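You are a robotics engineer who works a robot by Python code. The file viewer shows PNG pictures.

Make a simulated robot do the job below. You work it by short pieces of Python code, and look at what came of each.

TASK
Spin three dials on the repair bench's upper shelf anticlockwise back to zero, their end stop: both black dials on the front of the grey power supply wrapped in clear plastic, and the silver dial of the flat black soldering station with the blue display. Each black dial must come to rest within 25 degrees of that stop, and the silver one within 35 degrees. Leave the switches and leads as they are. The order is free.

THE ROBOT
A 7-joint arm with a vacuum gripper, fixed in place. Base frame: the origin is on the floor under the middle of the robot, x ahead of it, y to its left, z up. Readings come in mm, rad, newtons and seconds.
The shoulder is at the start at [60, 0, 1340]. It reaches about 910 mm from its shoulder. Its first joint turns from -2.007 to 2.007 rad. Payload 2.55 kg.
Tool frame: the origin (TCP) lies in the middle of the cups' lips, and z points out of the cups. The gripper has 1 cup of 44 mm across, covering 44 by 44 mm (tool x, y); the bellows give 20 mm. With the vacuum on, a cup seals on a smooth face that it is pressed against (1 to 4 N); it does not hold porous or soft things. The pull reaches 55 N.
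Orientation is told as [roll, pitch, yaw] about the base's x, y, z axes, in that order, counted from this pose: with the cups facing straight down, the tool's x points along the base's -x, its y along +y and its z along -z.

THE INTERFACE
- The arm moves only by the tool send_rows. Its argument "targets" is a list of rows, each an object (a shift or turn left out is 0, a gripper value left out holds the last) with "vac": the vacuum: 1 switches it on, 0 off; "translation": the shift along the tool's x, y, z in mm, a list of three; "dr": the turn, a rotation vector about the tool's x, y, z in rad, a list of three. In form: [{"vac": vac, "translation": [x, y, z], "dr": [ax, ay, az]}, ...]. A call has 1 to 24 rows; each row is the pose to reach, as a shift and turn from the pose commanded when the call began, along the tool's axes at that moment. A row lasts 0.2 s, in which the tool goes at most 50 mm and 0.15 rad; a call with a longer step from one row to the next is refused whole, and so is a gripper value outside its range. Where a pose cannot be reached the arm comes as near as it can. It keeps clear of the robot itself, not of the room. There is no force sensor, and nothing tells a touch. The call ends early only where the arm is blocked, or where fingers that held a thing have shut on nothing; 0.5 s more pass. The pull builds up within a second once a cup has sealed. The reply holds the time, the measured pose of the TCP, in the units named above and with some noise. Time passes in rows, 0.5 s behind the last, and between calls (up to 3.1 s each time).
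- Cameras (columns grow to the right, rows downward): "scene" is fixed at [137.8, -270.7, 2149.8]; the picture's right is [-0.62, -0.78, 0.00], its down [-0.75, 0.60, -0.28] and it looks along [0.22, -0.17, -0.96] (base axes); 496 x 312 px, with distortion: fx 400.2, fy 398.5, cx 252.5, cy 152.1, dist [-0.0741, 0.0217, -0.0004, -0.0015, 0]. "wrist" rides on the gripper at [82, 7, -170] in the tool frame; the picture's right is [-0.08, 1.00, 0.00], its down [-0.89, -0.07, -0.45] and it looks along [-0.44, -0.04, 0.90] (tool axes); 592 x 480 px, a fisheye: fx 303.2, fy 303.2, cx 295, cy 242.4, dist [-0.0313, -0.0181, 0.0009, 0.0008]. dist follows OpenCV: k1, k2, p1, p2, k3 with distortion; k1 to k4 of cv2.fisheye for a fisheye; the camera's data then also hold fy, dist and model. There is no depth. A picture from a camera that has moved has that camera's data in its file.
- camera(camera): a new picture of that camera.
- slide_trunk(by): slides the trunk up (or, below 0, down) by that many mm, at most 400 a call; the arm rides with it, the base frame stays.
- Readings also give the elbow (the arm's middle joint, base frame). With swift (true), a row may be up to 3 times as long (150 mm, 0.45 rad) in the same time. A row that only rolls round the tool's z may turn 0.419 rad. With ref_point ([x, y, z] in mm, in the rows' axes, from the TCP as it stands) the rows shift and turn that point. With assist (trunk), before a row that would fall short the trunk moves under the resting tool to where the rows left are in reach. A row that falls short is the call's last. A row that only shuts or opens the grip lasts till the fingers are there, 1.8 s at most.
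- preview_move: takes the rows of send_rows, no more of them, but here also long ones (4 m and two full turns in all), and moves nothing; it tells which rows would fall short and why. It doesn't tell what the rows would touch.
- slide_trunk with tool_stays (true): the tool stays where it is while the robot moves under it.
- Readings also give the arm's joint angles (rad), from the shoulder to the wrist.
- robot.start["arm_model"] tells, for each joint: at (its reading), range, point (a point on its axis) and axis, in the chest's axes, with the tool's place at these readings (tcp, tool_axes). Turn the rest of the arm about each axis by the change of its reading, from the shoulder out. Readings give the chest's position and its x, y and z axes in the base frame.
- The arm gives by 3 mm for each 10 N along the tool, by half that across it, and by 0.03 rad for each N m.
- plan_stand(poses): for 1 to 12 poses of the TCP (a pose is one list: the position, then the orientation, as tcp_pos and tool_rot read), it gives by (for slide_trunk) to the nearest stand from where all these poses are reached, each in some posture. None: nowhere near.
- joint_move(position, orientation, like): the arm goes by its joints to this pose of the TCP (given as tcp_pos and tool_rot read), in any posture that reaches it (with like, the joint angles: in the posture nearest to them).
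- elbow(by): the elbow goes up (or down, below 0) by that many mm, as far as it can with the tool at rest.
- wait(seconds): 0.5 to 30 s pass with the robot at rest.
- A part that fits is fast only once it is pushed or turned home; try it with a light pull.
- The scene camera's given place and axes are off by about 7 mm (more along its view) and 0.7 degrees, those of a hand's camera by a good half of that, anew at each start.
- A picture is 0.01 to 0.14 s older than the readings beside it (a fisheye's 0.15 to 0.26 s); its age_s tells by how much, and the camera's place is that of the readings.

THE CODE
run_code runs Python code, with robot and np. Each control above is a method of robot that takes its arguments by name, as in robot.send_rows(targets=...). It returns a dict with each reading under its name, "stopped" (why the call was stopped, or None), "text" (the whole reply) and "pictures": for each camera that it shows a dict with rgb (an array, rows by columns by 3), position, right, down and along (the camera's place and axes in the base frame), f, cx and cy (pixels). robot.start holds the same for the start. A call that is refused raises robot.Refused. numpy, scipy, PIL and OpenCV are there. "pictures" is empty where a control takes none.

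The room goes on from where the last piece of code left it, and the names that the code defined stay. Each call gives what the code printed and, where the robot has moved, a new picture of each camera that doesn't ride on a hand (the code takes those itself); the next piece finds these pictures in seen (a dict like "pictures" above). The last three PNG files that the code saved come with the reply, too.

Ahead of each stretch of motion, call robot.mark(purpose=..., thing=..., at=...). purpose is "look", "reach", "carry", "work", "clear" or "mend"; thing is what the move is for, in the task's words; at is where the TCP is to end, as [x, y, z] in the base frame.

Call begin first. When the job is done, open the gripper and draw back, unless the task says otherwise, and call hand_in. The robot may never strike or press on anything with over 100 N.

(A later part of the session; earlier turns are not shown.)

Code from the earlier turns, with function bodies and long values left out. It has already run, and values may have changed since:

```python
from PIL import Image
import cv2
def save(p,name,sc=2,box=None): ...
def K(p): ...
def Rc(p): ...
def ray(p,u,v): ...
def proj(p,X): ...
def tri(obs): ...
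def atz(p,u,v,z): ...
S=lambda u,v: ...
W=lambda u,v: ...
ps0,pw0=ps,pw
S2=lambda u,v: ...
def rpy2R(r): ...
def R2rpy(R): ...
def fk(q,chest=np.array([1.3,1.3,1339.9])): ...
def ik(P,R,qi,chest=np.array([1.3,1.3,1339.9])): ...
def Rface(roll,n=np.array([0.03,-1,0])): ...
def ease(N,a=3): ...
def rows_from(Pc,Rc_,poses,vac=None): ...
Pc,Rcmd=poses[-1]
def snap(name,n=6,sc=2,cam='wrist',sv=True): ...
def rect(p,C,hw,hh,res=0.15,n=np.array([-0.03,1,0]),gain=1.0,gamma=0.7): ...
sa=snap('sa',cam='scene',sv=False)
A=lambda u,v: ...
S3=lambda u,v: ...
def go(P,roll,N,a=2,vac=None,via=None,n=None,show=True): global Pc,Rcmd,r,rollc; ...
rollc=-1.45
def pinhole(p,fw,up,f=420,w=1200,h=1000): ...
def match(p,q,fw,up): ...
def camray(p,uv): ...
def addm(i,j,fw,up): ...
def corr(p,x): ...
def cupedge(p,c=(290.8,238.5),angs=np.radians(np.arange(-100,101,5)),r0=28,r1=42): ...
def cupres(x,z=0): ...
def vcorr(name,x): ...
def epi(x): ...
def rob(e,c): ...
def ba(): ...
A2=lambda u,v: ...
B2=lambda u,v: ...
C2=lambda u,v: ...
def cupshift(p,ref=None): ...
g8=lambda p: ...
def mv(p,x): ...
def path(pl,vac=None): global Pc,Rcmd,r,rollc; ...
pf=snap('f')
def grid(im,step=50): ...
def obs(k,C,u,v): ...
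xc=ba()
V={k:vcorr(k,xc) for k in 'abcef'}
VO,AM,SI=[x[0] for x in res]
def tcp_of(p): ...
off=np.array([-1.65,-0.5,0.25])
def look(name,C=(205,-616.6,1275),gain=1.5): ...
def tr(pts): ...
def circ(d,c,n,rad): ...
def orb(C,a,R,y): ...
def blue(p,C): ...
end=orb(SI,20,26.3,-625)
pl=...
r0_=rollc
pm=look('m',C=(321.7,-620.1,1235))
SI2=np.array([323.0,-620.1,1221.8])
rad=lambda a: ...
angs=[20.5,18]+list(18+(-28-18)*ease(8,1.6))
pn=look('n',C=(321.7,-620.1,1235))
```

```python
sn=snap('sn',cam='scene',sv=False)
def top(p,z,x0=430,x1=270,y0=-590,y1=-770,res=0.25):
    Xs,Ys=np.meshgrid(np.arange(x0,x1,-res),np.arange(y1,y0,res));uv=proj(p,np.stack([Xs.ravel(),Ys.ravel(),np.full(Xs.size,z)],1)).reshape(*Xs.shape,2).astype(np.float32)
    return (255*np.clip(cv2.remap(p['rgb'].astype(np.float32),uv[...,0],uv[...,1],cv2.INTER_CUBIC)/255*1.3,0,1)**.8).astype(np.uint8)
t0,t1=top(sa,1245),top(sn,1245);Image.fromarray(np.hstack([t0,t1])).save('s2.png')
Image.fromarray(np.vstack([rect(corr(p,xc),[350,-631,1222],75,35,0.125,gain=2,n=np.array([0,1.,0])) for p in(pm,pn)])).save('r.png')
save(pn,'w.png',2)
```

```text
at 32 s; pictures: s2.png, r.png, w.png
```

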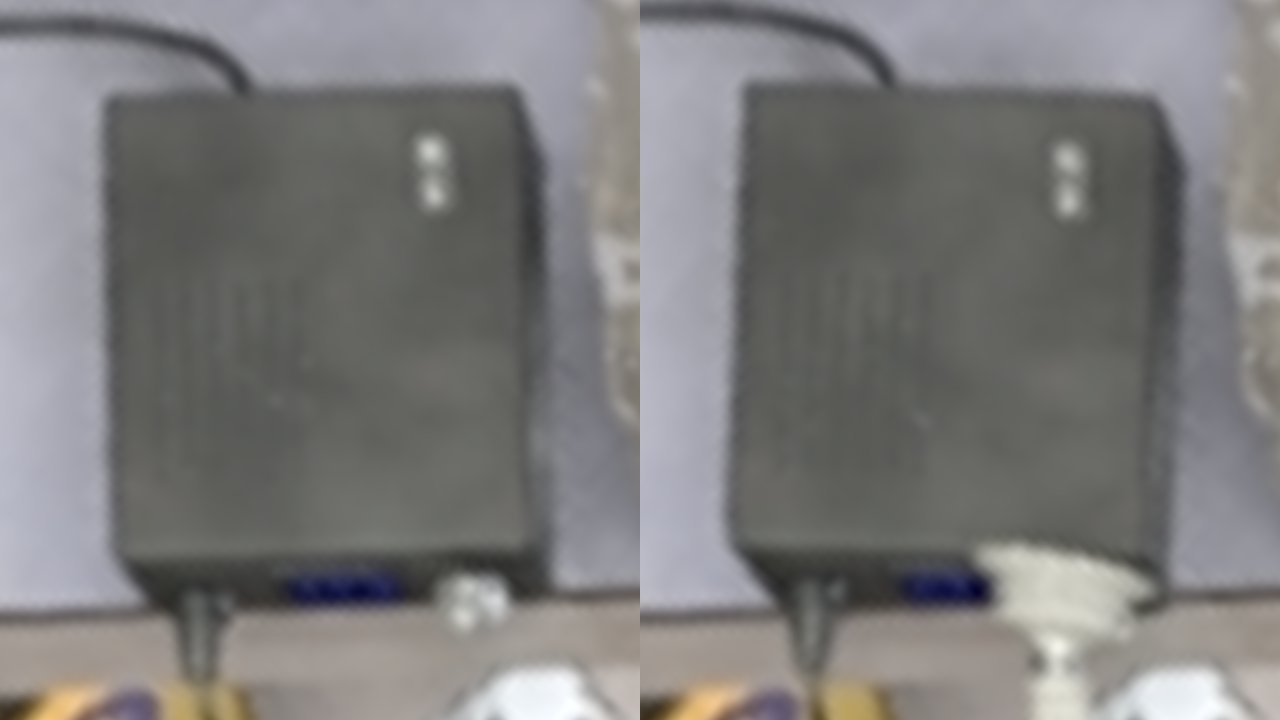

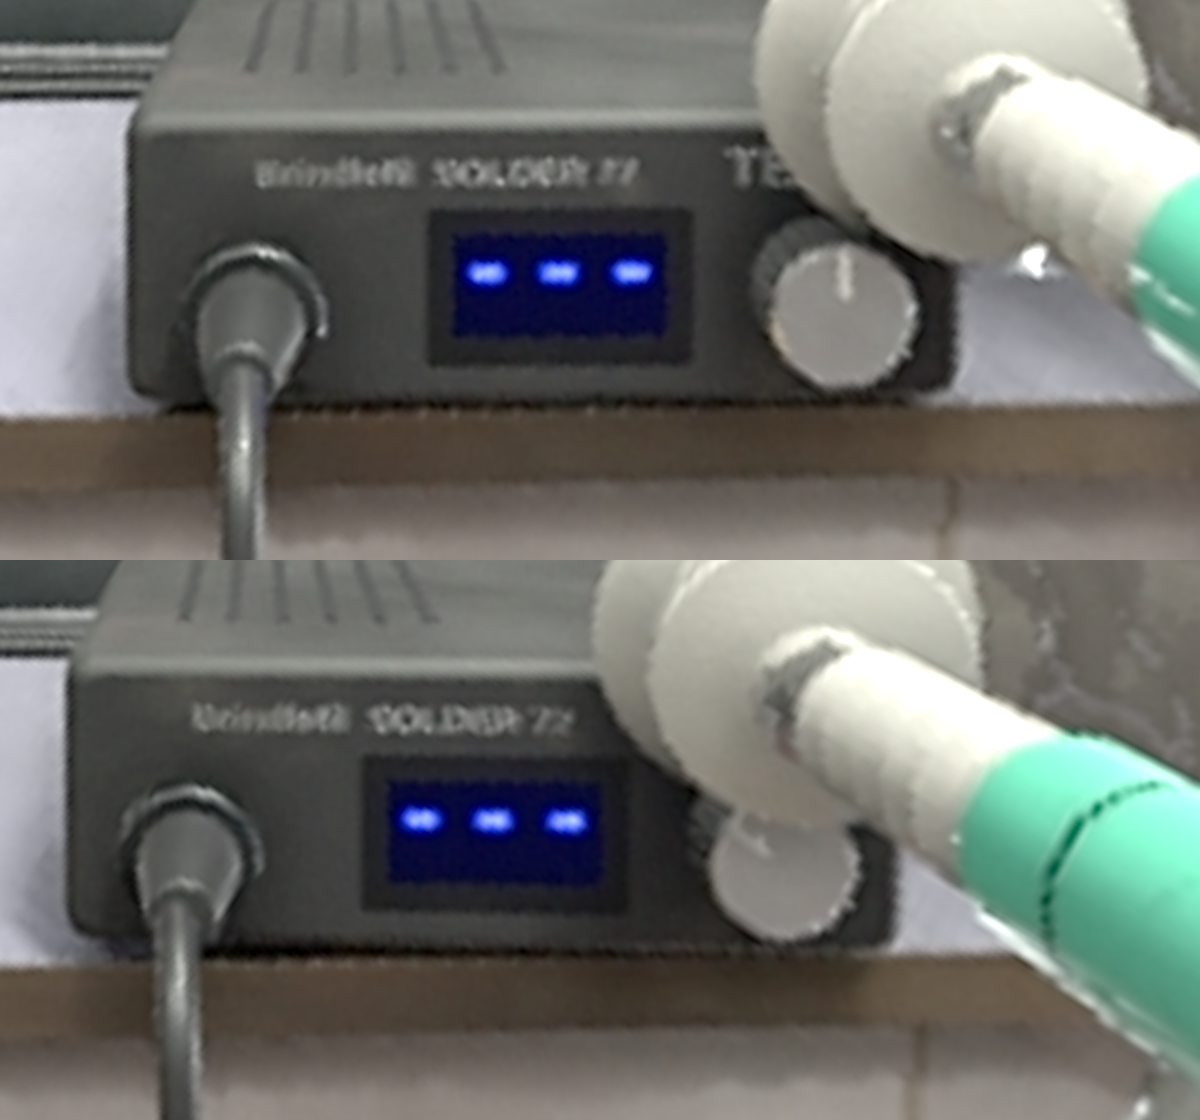

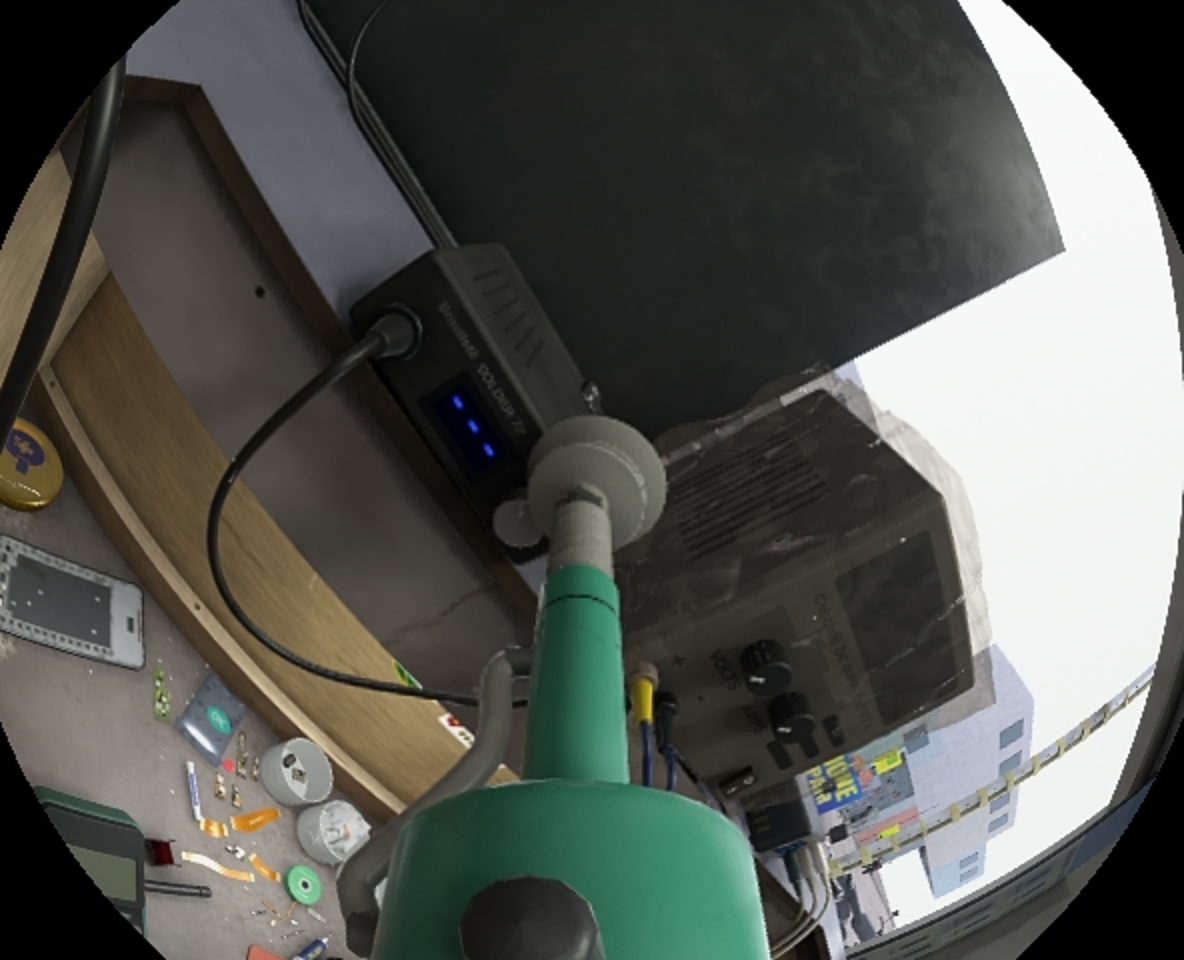

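```python
SI3=np.array([328.6,-618.6,1223.4])
rel=lambda a,b,y=-623.7:np.array([SI3[0]-a,y,SI3[2]+b])-off
pl=[(rel(a,b,y),np.radians(ro)) for a,b,ro,y in((-2.5,21.6,-62,-625),(0.8,22,-55,-624.6),(3.8,22.2,-47,-624.2),(6.3,22,-39,-623.9),(8.2,21.7,-31,-623.7),(9.5,21.3,-24,-623.7))]
def lobe(psi,ro,h=8,v=9.4):
    psi,dg=np.radians(psi),np.radians(ro+45);return rel(h*np.sin(psi)+14.4*np.sin(dg),v*np.cos(psi)+14.4*np.cos(dg)),np.radians(ro)
pl+=[lobe(a,b) for a,b in zip((27,18,8,-2,-12,-22,-31,-36),(-23,-25,-28,-32,-36,-40,-43,-45))]
robot.mark(purpose='work',thing='silver dial of the soldering station',at=[float(x) for x in pl[-1][0]+off])
path(pl)
po=look('o',C=(321.7,-618.6,1235))
```

```text
time_s: 34.8
tcp_pos: [331.9, -624.5, 1244.5]
tool_rot: [1.568, 0.785, -3.112]
joint angles: [0.925, 0.513, 0.75, 1.302, 0.702, -1.108, 1.997]
elbow: [202.3, -189.2, 1489.5]
joints allow a turn about the tool's z of: [1.047, -5.061]
trunk travel left (down, up): [-892.0, 98.0]
chest position: [-1.5, -0.5, 1341.1]
chest axes: [[1.0, 0.0, 0.0001], [0.0, 1.0, 0.0003], [-0.0001, -0.0003, 1.0]]
cmd [ 334.952 -623.2   1245.155] err [-3.052 -1.3   -0.655] [ 0.003 -0.    -0.   ] None
at 35 s; pictures: scene, r.png, w2.png
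```

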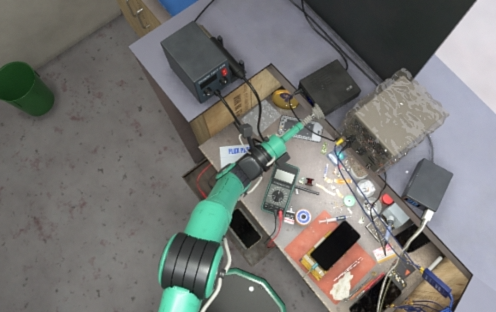

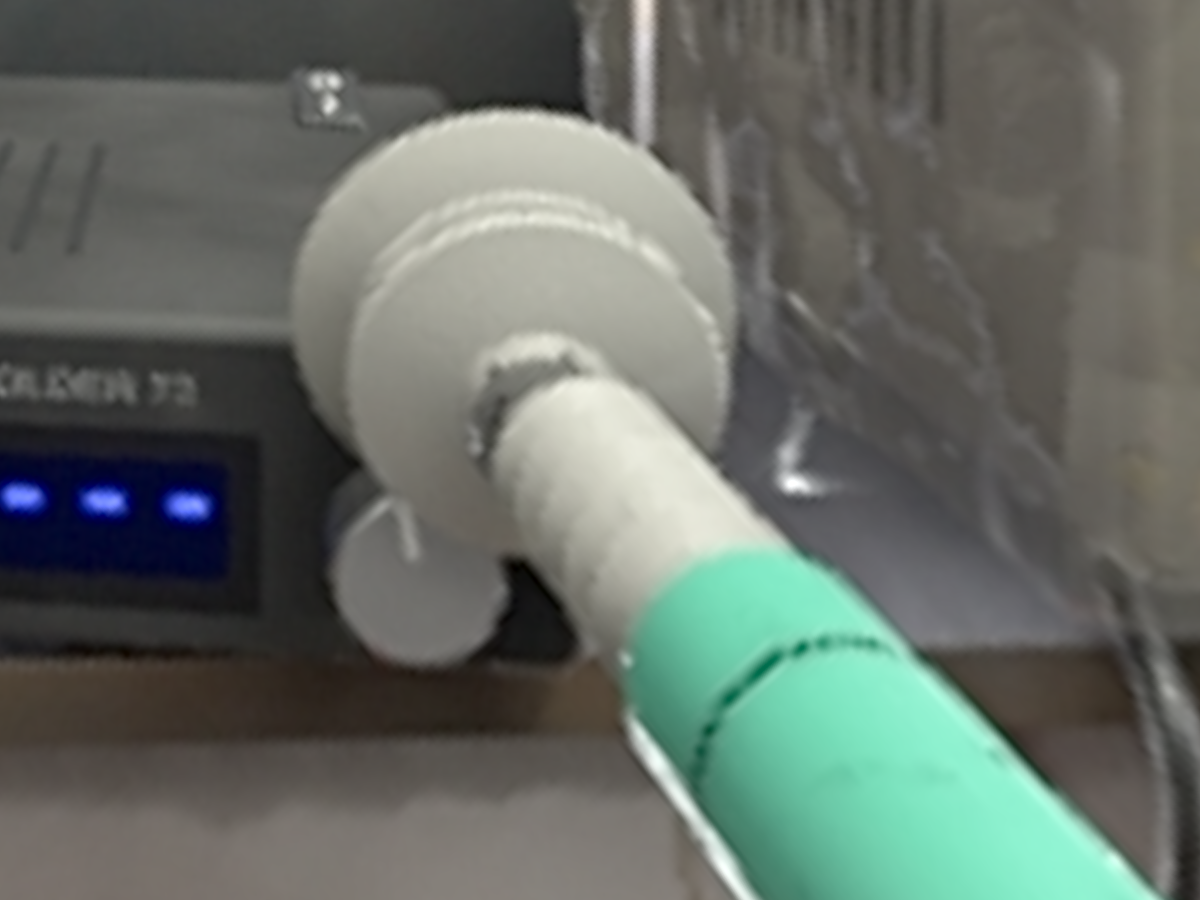

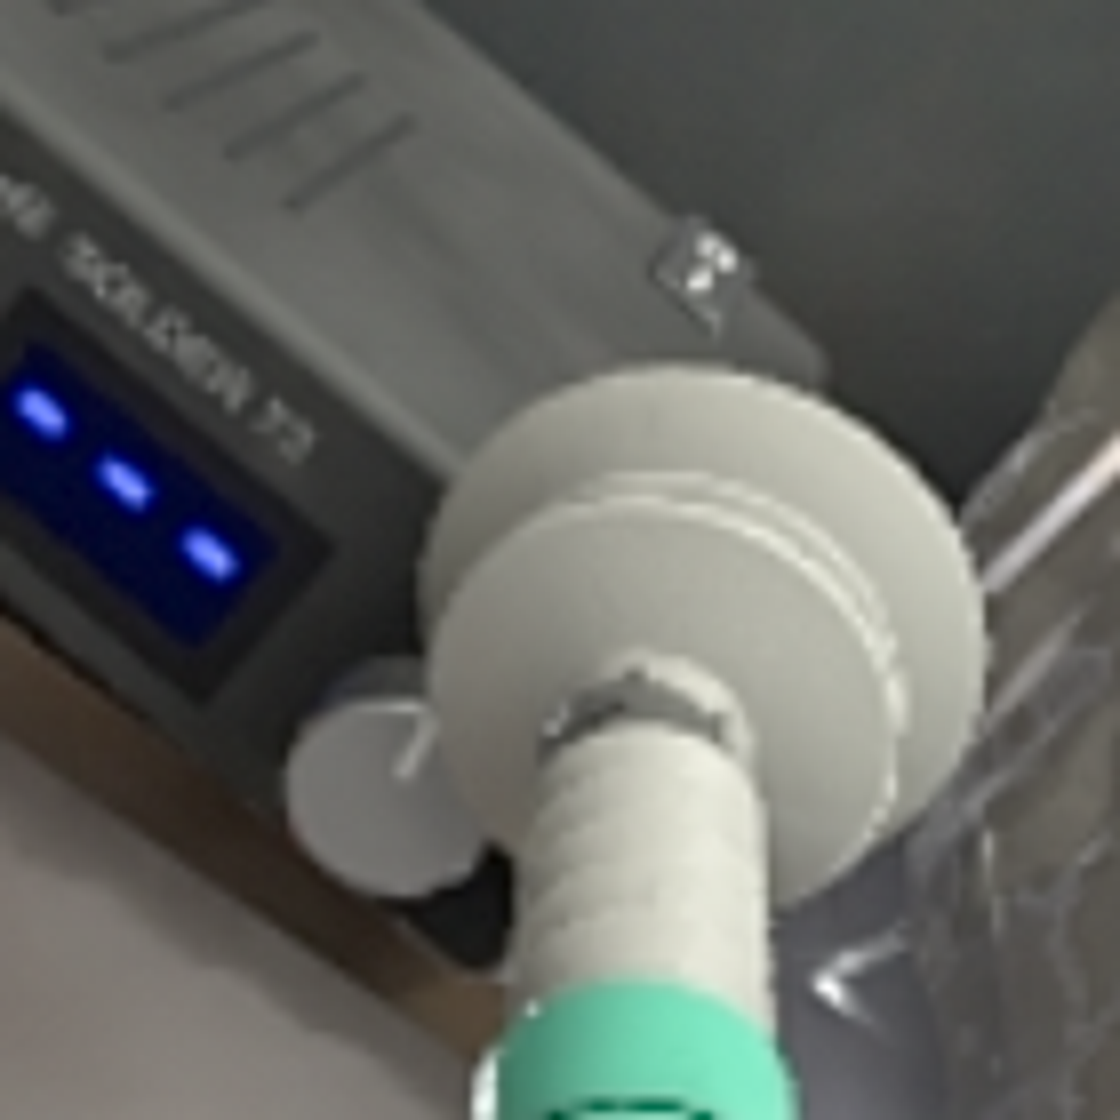

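```python
so=snap('so',cam='scene',sv=False)
Image.fromarray(np.hstack([top(sa,1245,x0=440,x1=280),top(so,1245,x0=440,x1=280)])).save('s2.png')
Image.fromarray(np.vstack([rect(corr(p,xc),[355,-631,1222],85,35,0.14,gain=2,n=np.array([0,1.,0])) for p in(pf,pm,po)])).save('r.png')
q=dict(po);q['rgb']=255*np.clip(po['rgb']*1.4/255,0,1)**0.7;save(q,'w.png',2.4)
```

```text
at 35 s; pictures: s2.png, r.png, w.png
```

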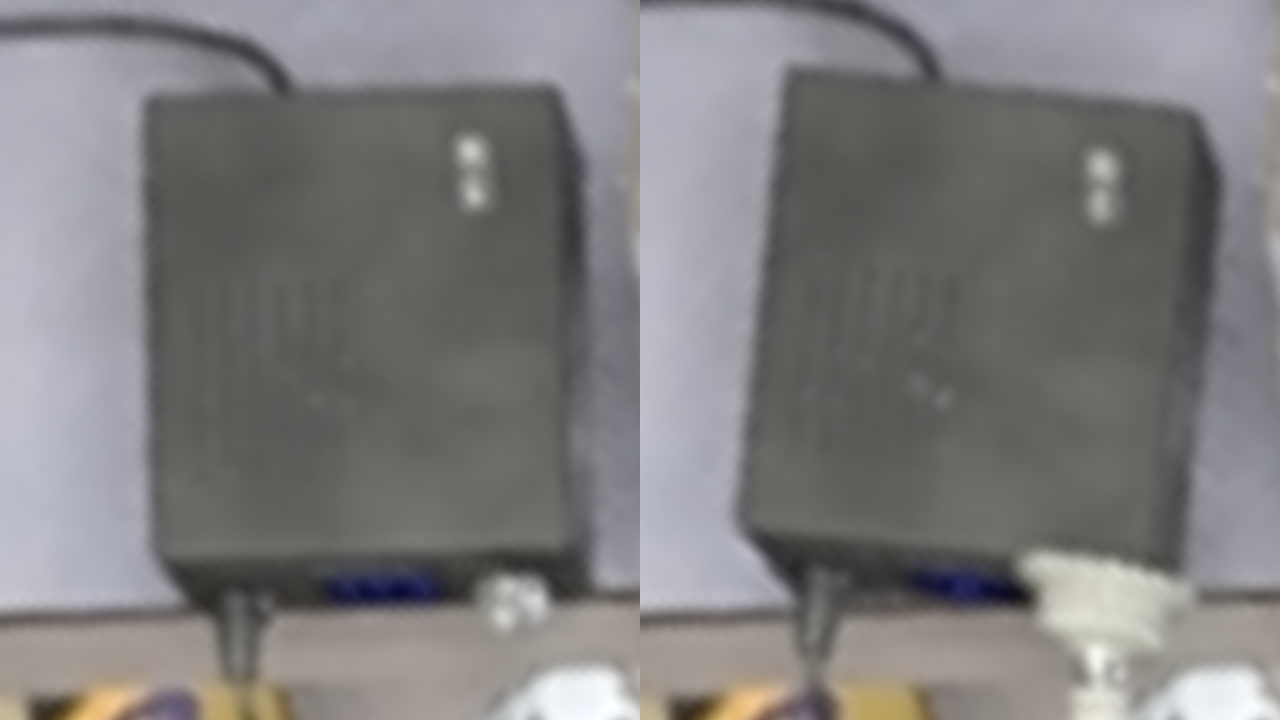

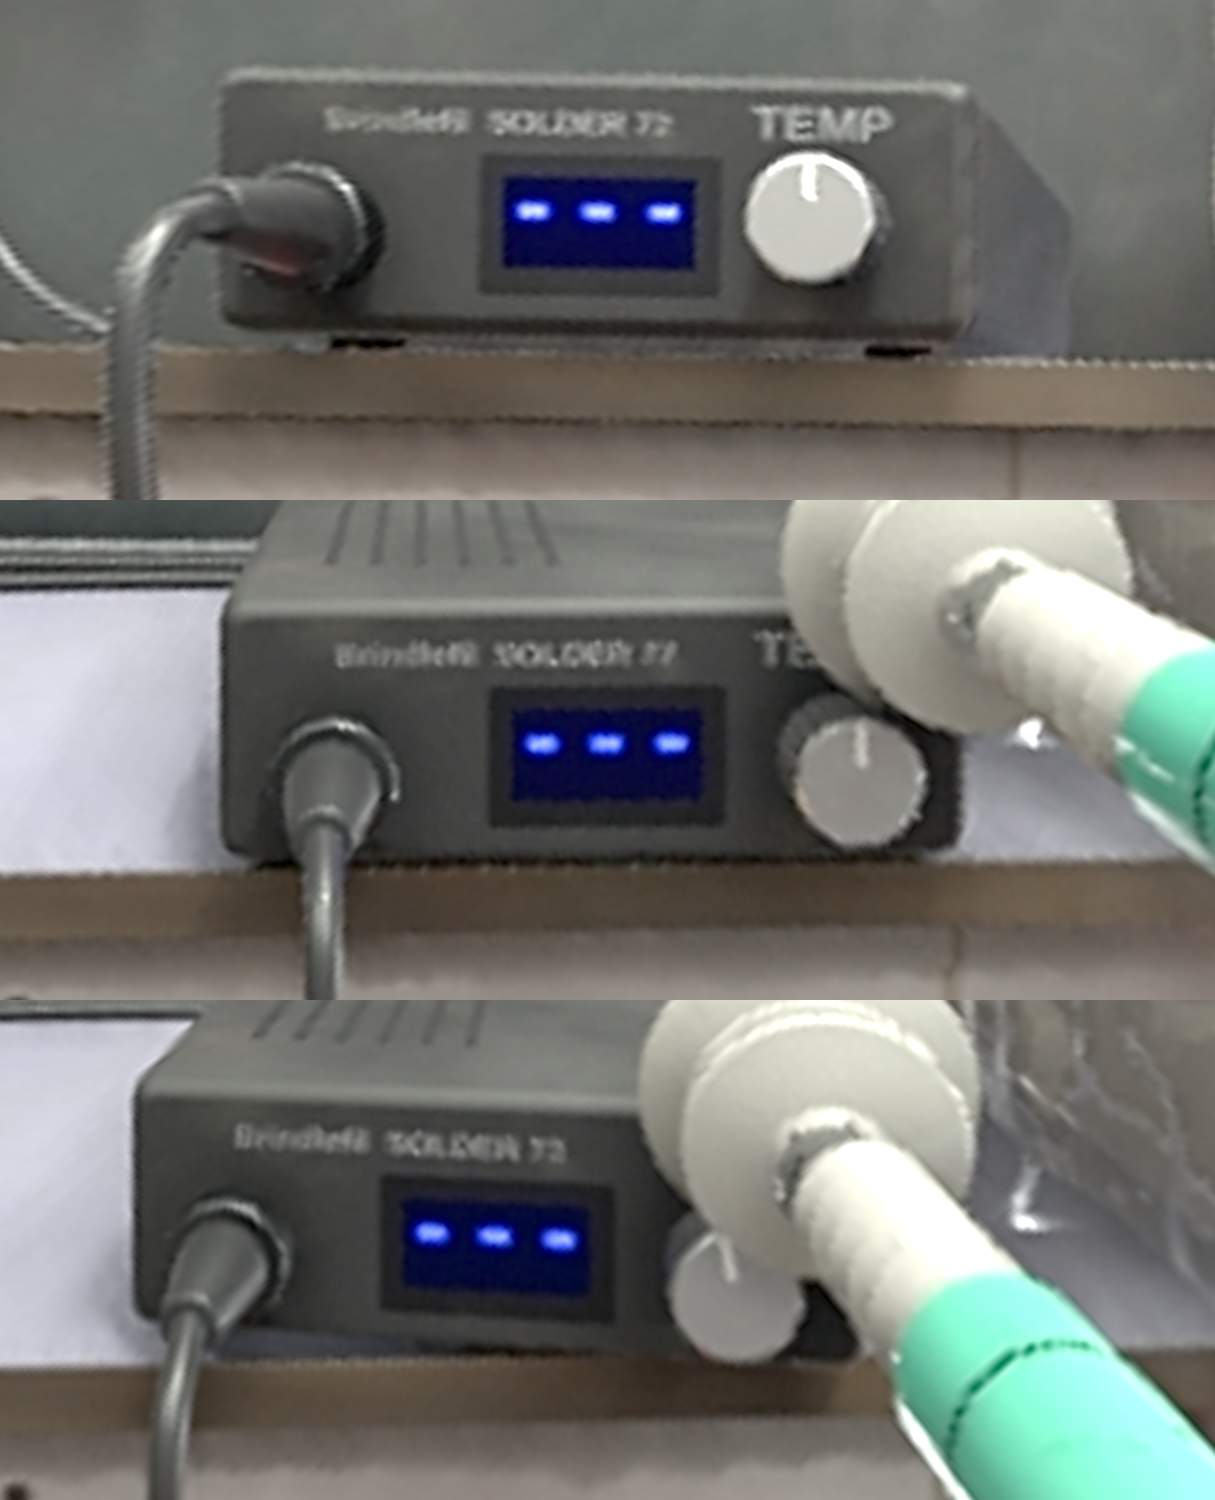

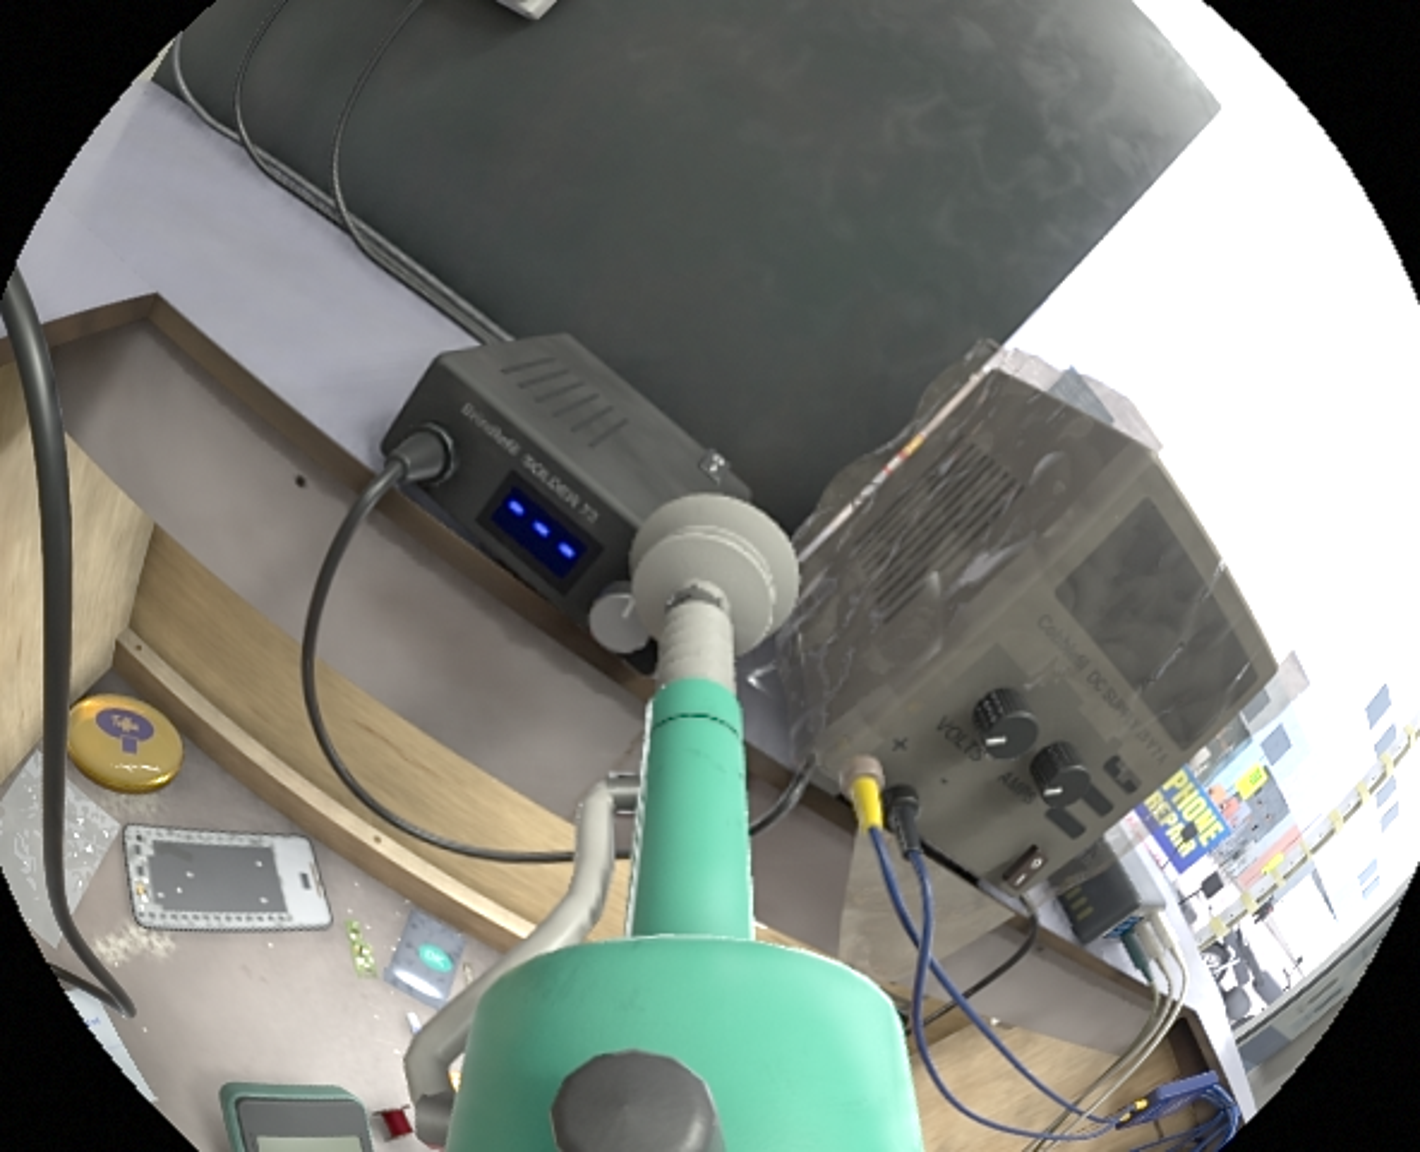

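```python
sp=lambda L:[ray(ps0,(u+.5)/3-.5,(v+.5)/3-.5) for u,v in L]
def dens(L,n=20):L=np.array(L,float);return np.vstack([np.linspace(a,b,n) for a,b in zip(L,L[1:])])
iron_s=sp(dens([(652,277),(672,305),(700,345),(730,385),(762,425)]));hose_s=sp(dens([(730,230),(760,268),(780,310),(778,360),(778,400),(795,432)]))
def curve(p,pts,sc,rs):
    for u,v in pts:
        o,d=ray(p,(u+.5)/sc-.5,(v+.5)/sc-.5);best=None
        for o2,d2 in rs:
            t=np.linalg.lstsq(np.stack([d,-d2],1),o2-o,rcond=None)[0];e=np.linalg.norm(o+t[0]*d-o2-t[1]*d2)
            if best is None or e<best[0]:best=(e,o+t[0]*d)
        print('  ',best[1].round(),round(best[0],1))
print('iron lead, view 0');curve(pw0,[(15,655),(5,600),(12,500),(25,430),(60,398)],2,iron_s)
print('iron lead, view b');curve(V['b'],[(3,620),(60,690),(110,770)],2,iron_s)
print('hose, view b');curve(V['b'],[(3,372),(30,430),(50,530),(75,650)],2,hose_s)
print('hose, view o');curve(corr(po,xc),[(15,300),(45,430),(58,600),(55,800)],2.4,hose_s)
```

```text
iron lead, view 0
   [ 524. -463. 1223.] 0.5
   [ 490. -464. 1206.] 0.1
   [ 440. -469. 1158.] 0.0
   [ 404. -476. 1119.] 0.3
   [ 398. -485. 1065.] 6.6
iron lead, view b
   [ 434. -471. 1146.] 0.1
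   [ 411. -479. 1103.] 0.3
   [ 443. -505.  971.] 0.2
hose, view b
   [ 482. -536. 1239.] 0.0
   [ 353. -467. 1266.] 0.1
   [ 367. -477. 1218.] 0.0
   [ 624. -641.  879.] 0.6
hose, view o
   [ 487. -537. 1237.] 0.2
   [ 464. -537. 1221.] 0.3
   [ 454. -542. 1180.] 0.3
   [ 459. -549. 1073.] 0.3
at 35 s; pictures: none, as the robot has not moved
```

```python
def seat(dx,ro,X=9,Y=20.3,y=-623.6,dz=1222.7,ox=1.7):
    t=np.radians(ro);right=X*np.sin(t)+Y*np.cos(t);up=X*np.cos(t)-Y*np.sin(t)
    return np.array([dx-right+ox,y,dz+up]),t
ros=-45-42*ease(8,2)
pl=[seat(np.interp(ro,[-87,-65,-45],[336,340.2,340.6]),ro,X=8.5,Y=20.2) for ro in ros]
print(Pc,[p[0].round(1) for p in pl])
robot.mark(purpose='work',thing='silver dial of the soldering station',at=[float(x) for x in pl[-1][0]+off])
path(pl)
pp=look('p',C=(331.7,-618.6,1235))
```

```text
[ 334.952 -623.2   1245.155] [array([ 335. , -623.6, 1243.4]), array([ 337.1, -623.6, 1244. ]), array([ 339.3, -623.6, 1244.4]), array([ 341.3, -623.6, 1244.6]), array([ 342.4, -623.6, 1244.5]), array([ 343.5, -623.6, 1244.2]), array([ 344.6, -623.6, 1243.7]), array([ 345.1, -623.6, 1243.3])]
time_s: 37.1
tcp_pos: [346.2, -626.1, 1242.6]
tool_rot: [1.571, 0.052, -3.112]
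joint angles: [0.904, 0.586, 0.644, 1.34, 0.723, -1.122, 1.258]
elbow: [208.0, -192.4, 1490.3]
joints allow a turn about the tool's z of: [1.745, -4.189]
trunk travel left (down, up): [-892.0, 98.0]
chest position: [2.2, -0.2, 1340.6]
chest axes: [[1.0, 0.0001, -0.0007], [-0.0001, 1.0, 0.0003], [0.0007, -0.0003, 1.0]]
cmd [ 345.131 -623.6   1243.317] err [ 1.069 -2.5   -0.717] [-0. -0. -0.] None
at 37 s; pictures: scene, r.png, w2.png
```

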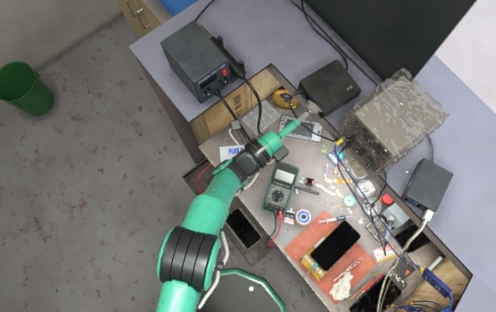

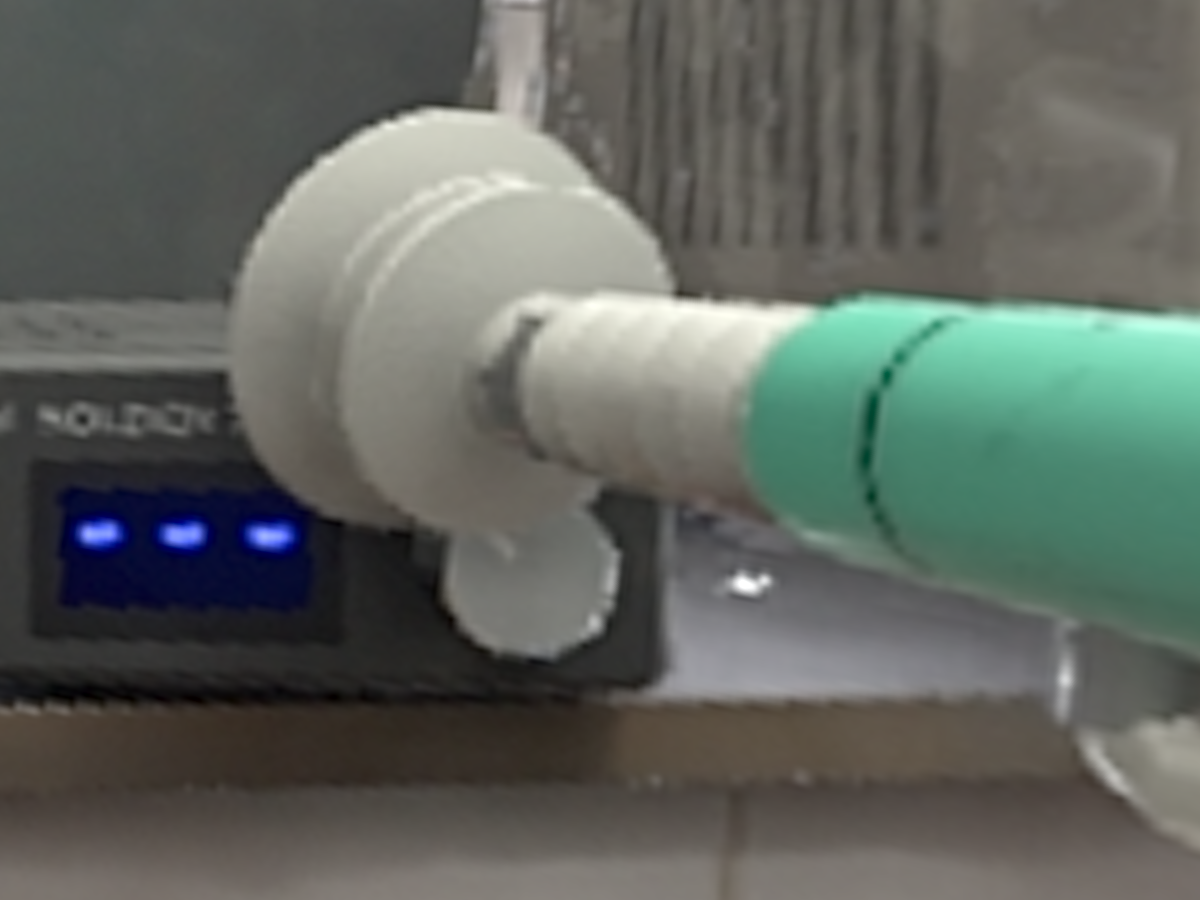

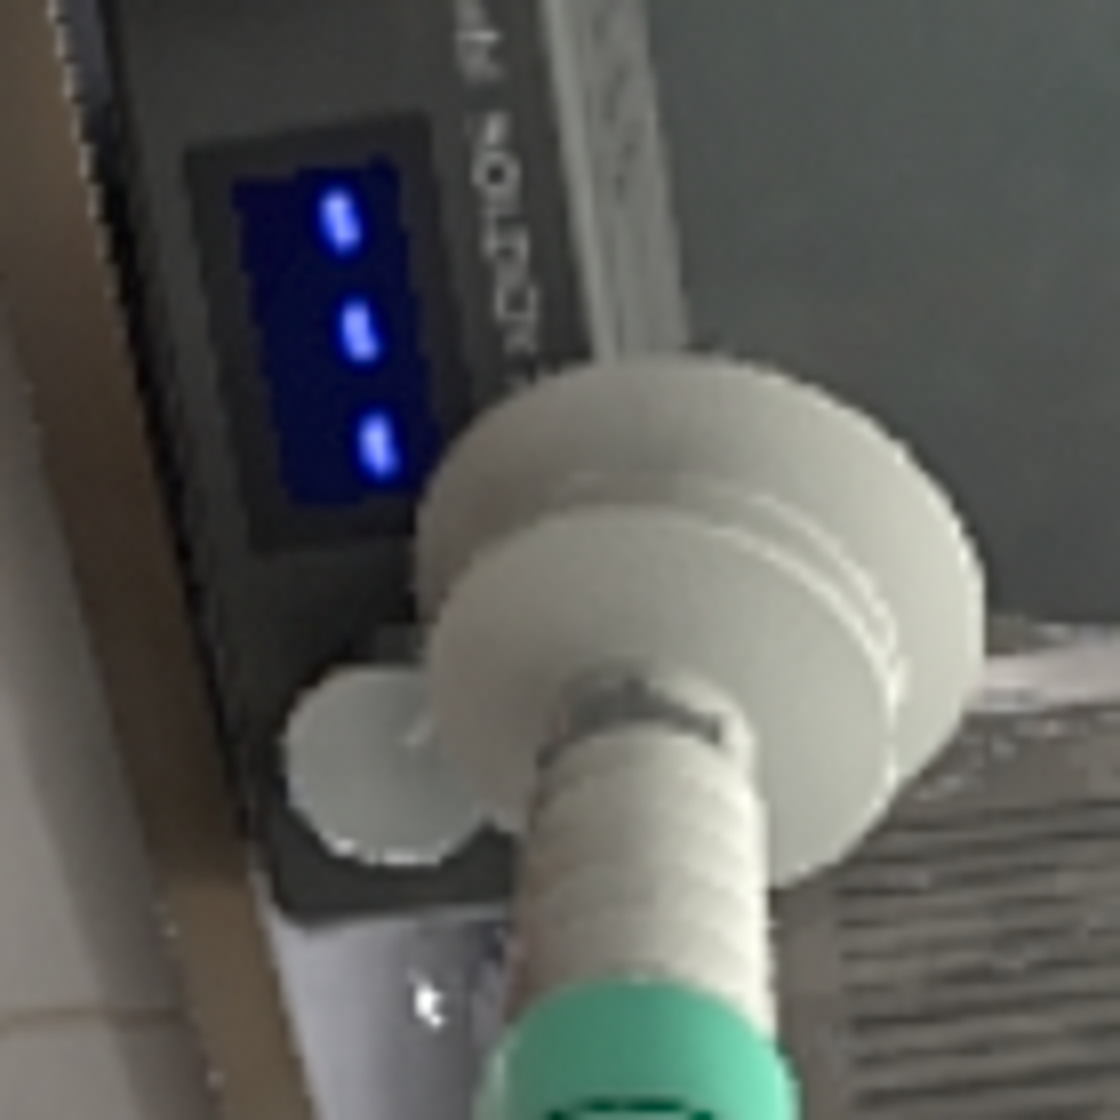

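```python
def dialimg(p,C,lo=None,hi=None):
    im=rect(corr(p,xc),C,13,13,0.07,gain=1,gamma=1,n=np.array([0,1.,0])).astype(float).mean(2)
    h=im.shape[0]//2;m=np.median(im[h+20:h+70,h-40:h+40]);im=np.clip((im-m+35)/90,0,1)*255
    im=np.repeat(im[...,None],3,2).astype(np.uint8).copy();cv2.circle(im,(h,h),int(8.5/.07),(255,0,0),1);cv2.drawMarker(im,(h,h),(255,0,0),cv2.MARKER_CROSS,10,1)
    for a in range(0,360,45):cv2.circle(im,(int(h-140*np.sin(np.radians(a))),int(h-140*np.cos(np.radians(a)))),2,(255,255,0),-1)
    return im
pp=snap('p',n=16,sv=False)
Image.fromarray(np.hstack([dialimg(pm,(323,-620.1,1222)),dialimg(pn,(331.4,-620.1,1222.8)),dialimg(po,(339.7,-618.6,1222)),dialimg(pp,(338.5,-618.6,1223))])).save('r.png')
q=dict(pp);q['rgb']=255*np.clip(pp['rgb']*1.4/255,0,1)**0.7;save(q,'w.png',2.4)
```

```text
at 37 s; pictures: r.png, w.png
```

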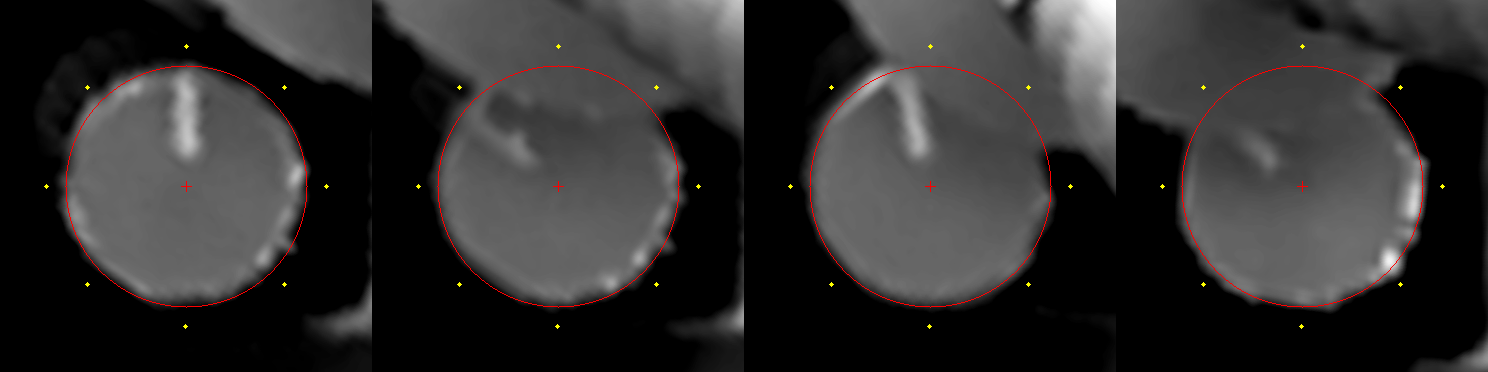

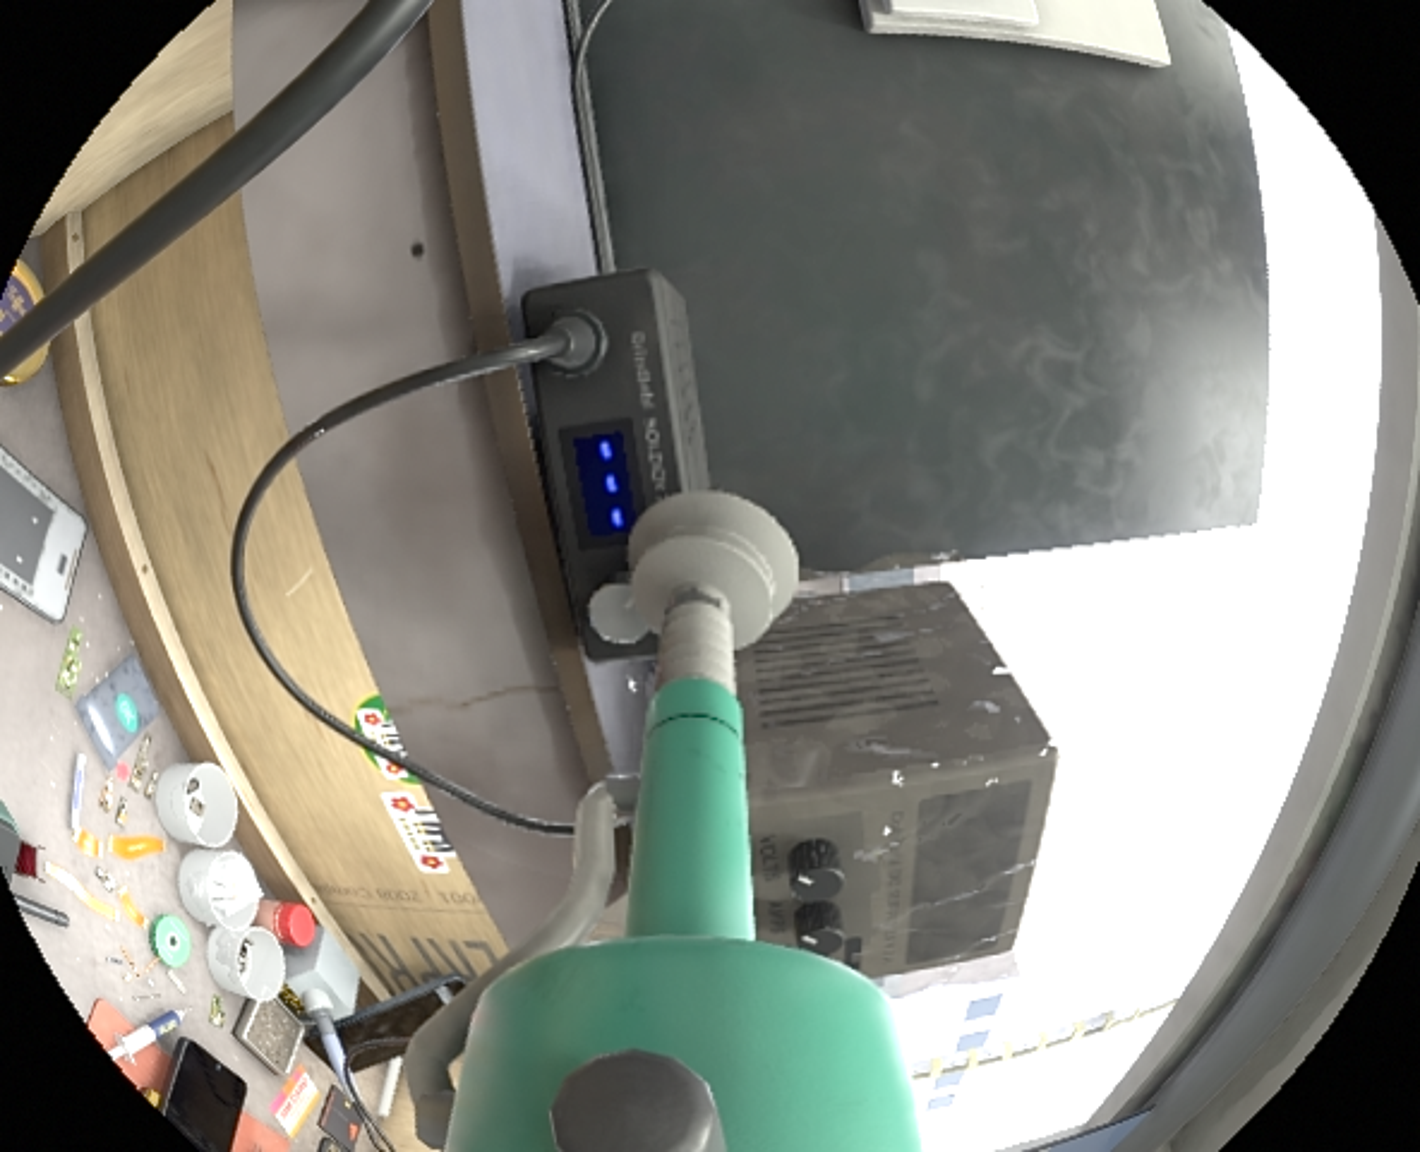

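```python
ros=-87-38*ease(7,2)
pl=[seat(np.interp(ro,[-125,-87],[327,336.3]),ro,X=8.5,Y=19.0) for ro in ros]
print(Pc,[p[0].round(1) for p in pl])
robot.mark(purpose='work',thing='silver dial of the soldering station',at=[float(x) for x in pl[-1][0]+off])
path(pl)
pq=look('q',C=(331.7,-618.6,1235))
q=dict(pq);q['rgb']=255*np.clip(pq['rgb']*1.4/255,0,1)**0.7;save(q,'w.png',2)
```

```text
[ 345.131 -623.6   1243.317] [array([ 345.8, -623.6, 1241.7]), array([ 346.3, -623.6, 1240.6]), array([ 346.6, -623.6, 1239.3]), array([ 346.8, -623.6, 1237.9]), array([ 346.9, -623.6, 1236.2]), array([ 346.7, -623.6, 1234.4]), array([ 346.6, -623.6, 1233.4])]
time_s: 38.8
tcp_pos: [347.8, -625.4, 1234.3]
tool_rot: [1.571, -0.615, -3.107]
joint angles: [0.904, 0.634, 0.595, 1.363, 0.712, -1.138, 0.611]
elbow: [217.8, -197.5, 1485.9]
joints allow a turn about the tool's z of: [2.443, -3.665]
trunk travel left (down, up): [-892.0, 98.0]
chest position: [2.6, -0.0, 1340.6]
chest axes: [[1.0, 0.0001, -0.001], [-0.0001, 1.0, 0.0001], [0.001, -0.0001, 1.0]]
cmd [ 346.561 -623.6   1233.388] err [ 1.239 -1.8    0.912] [-0.003  0.004 -0.004] None
at 39 s; pictures: scene, r.png, w2.png, w.png
```

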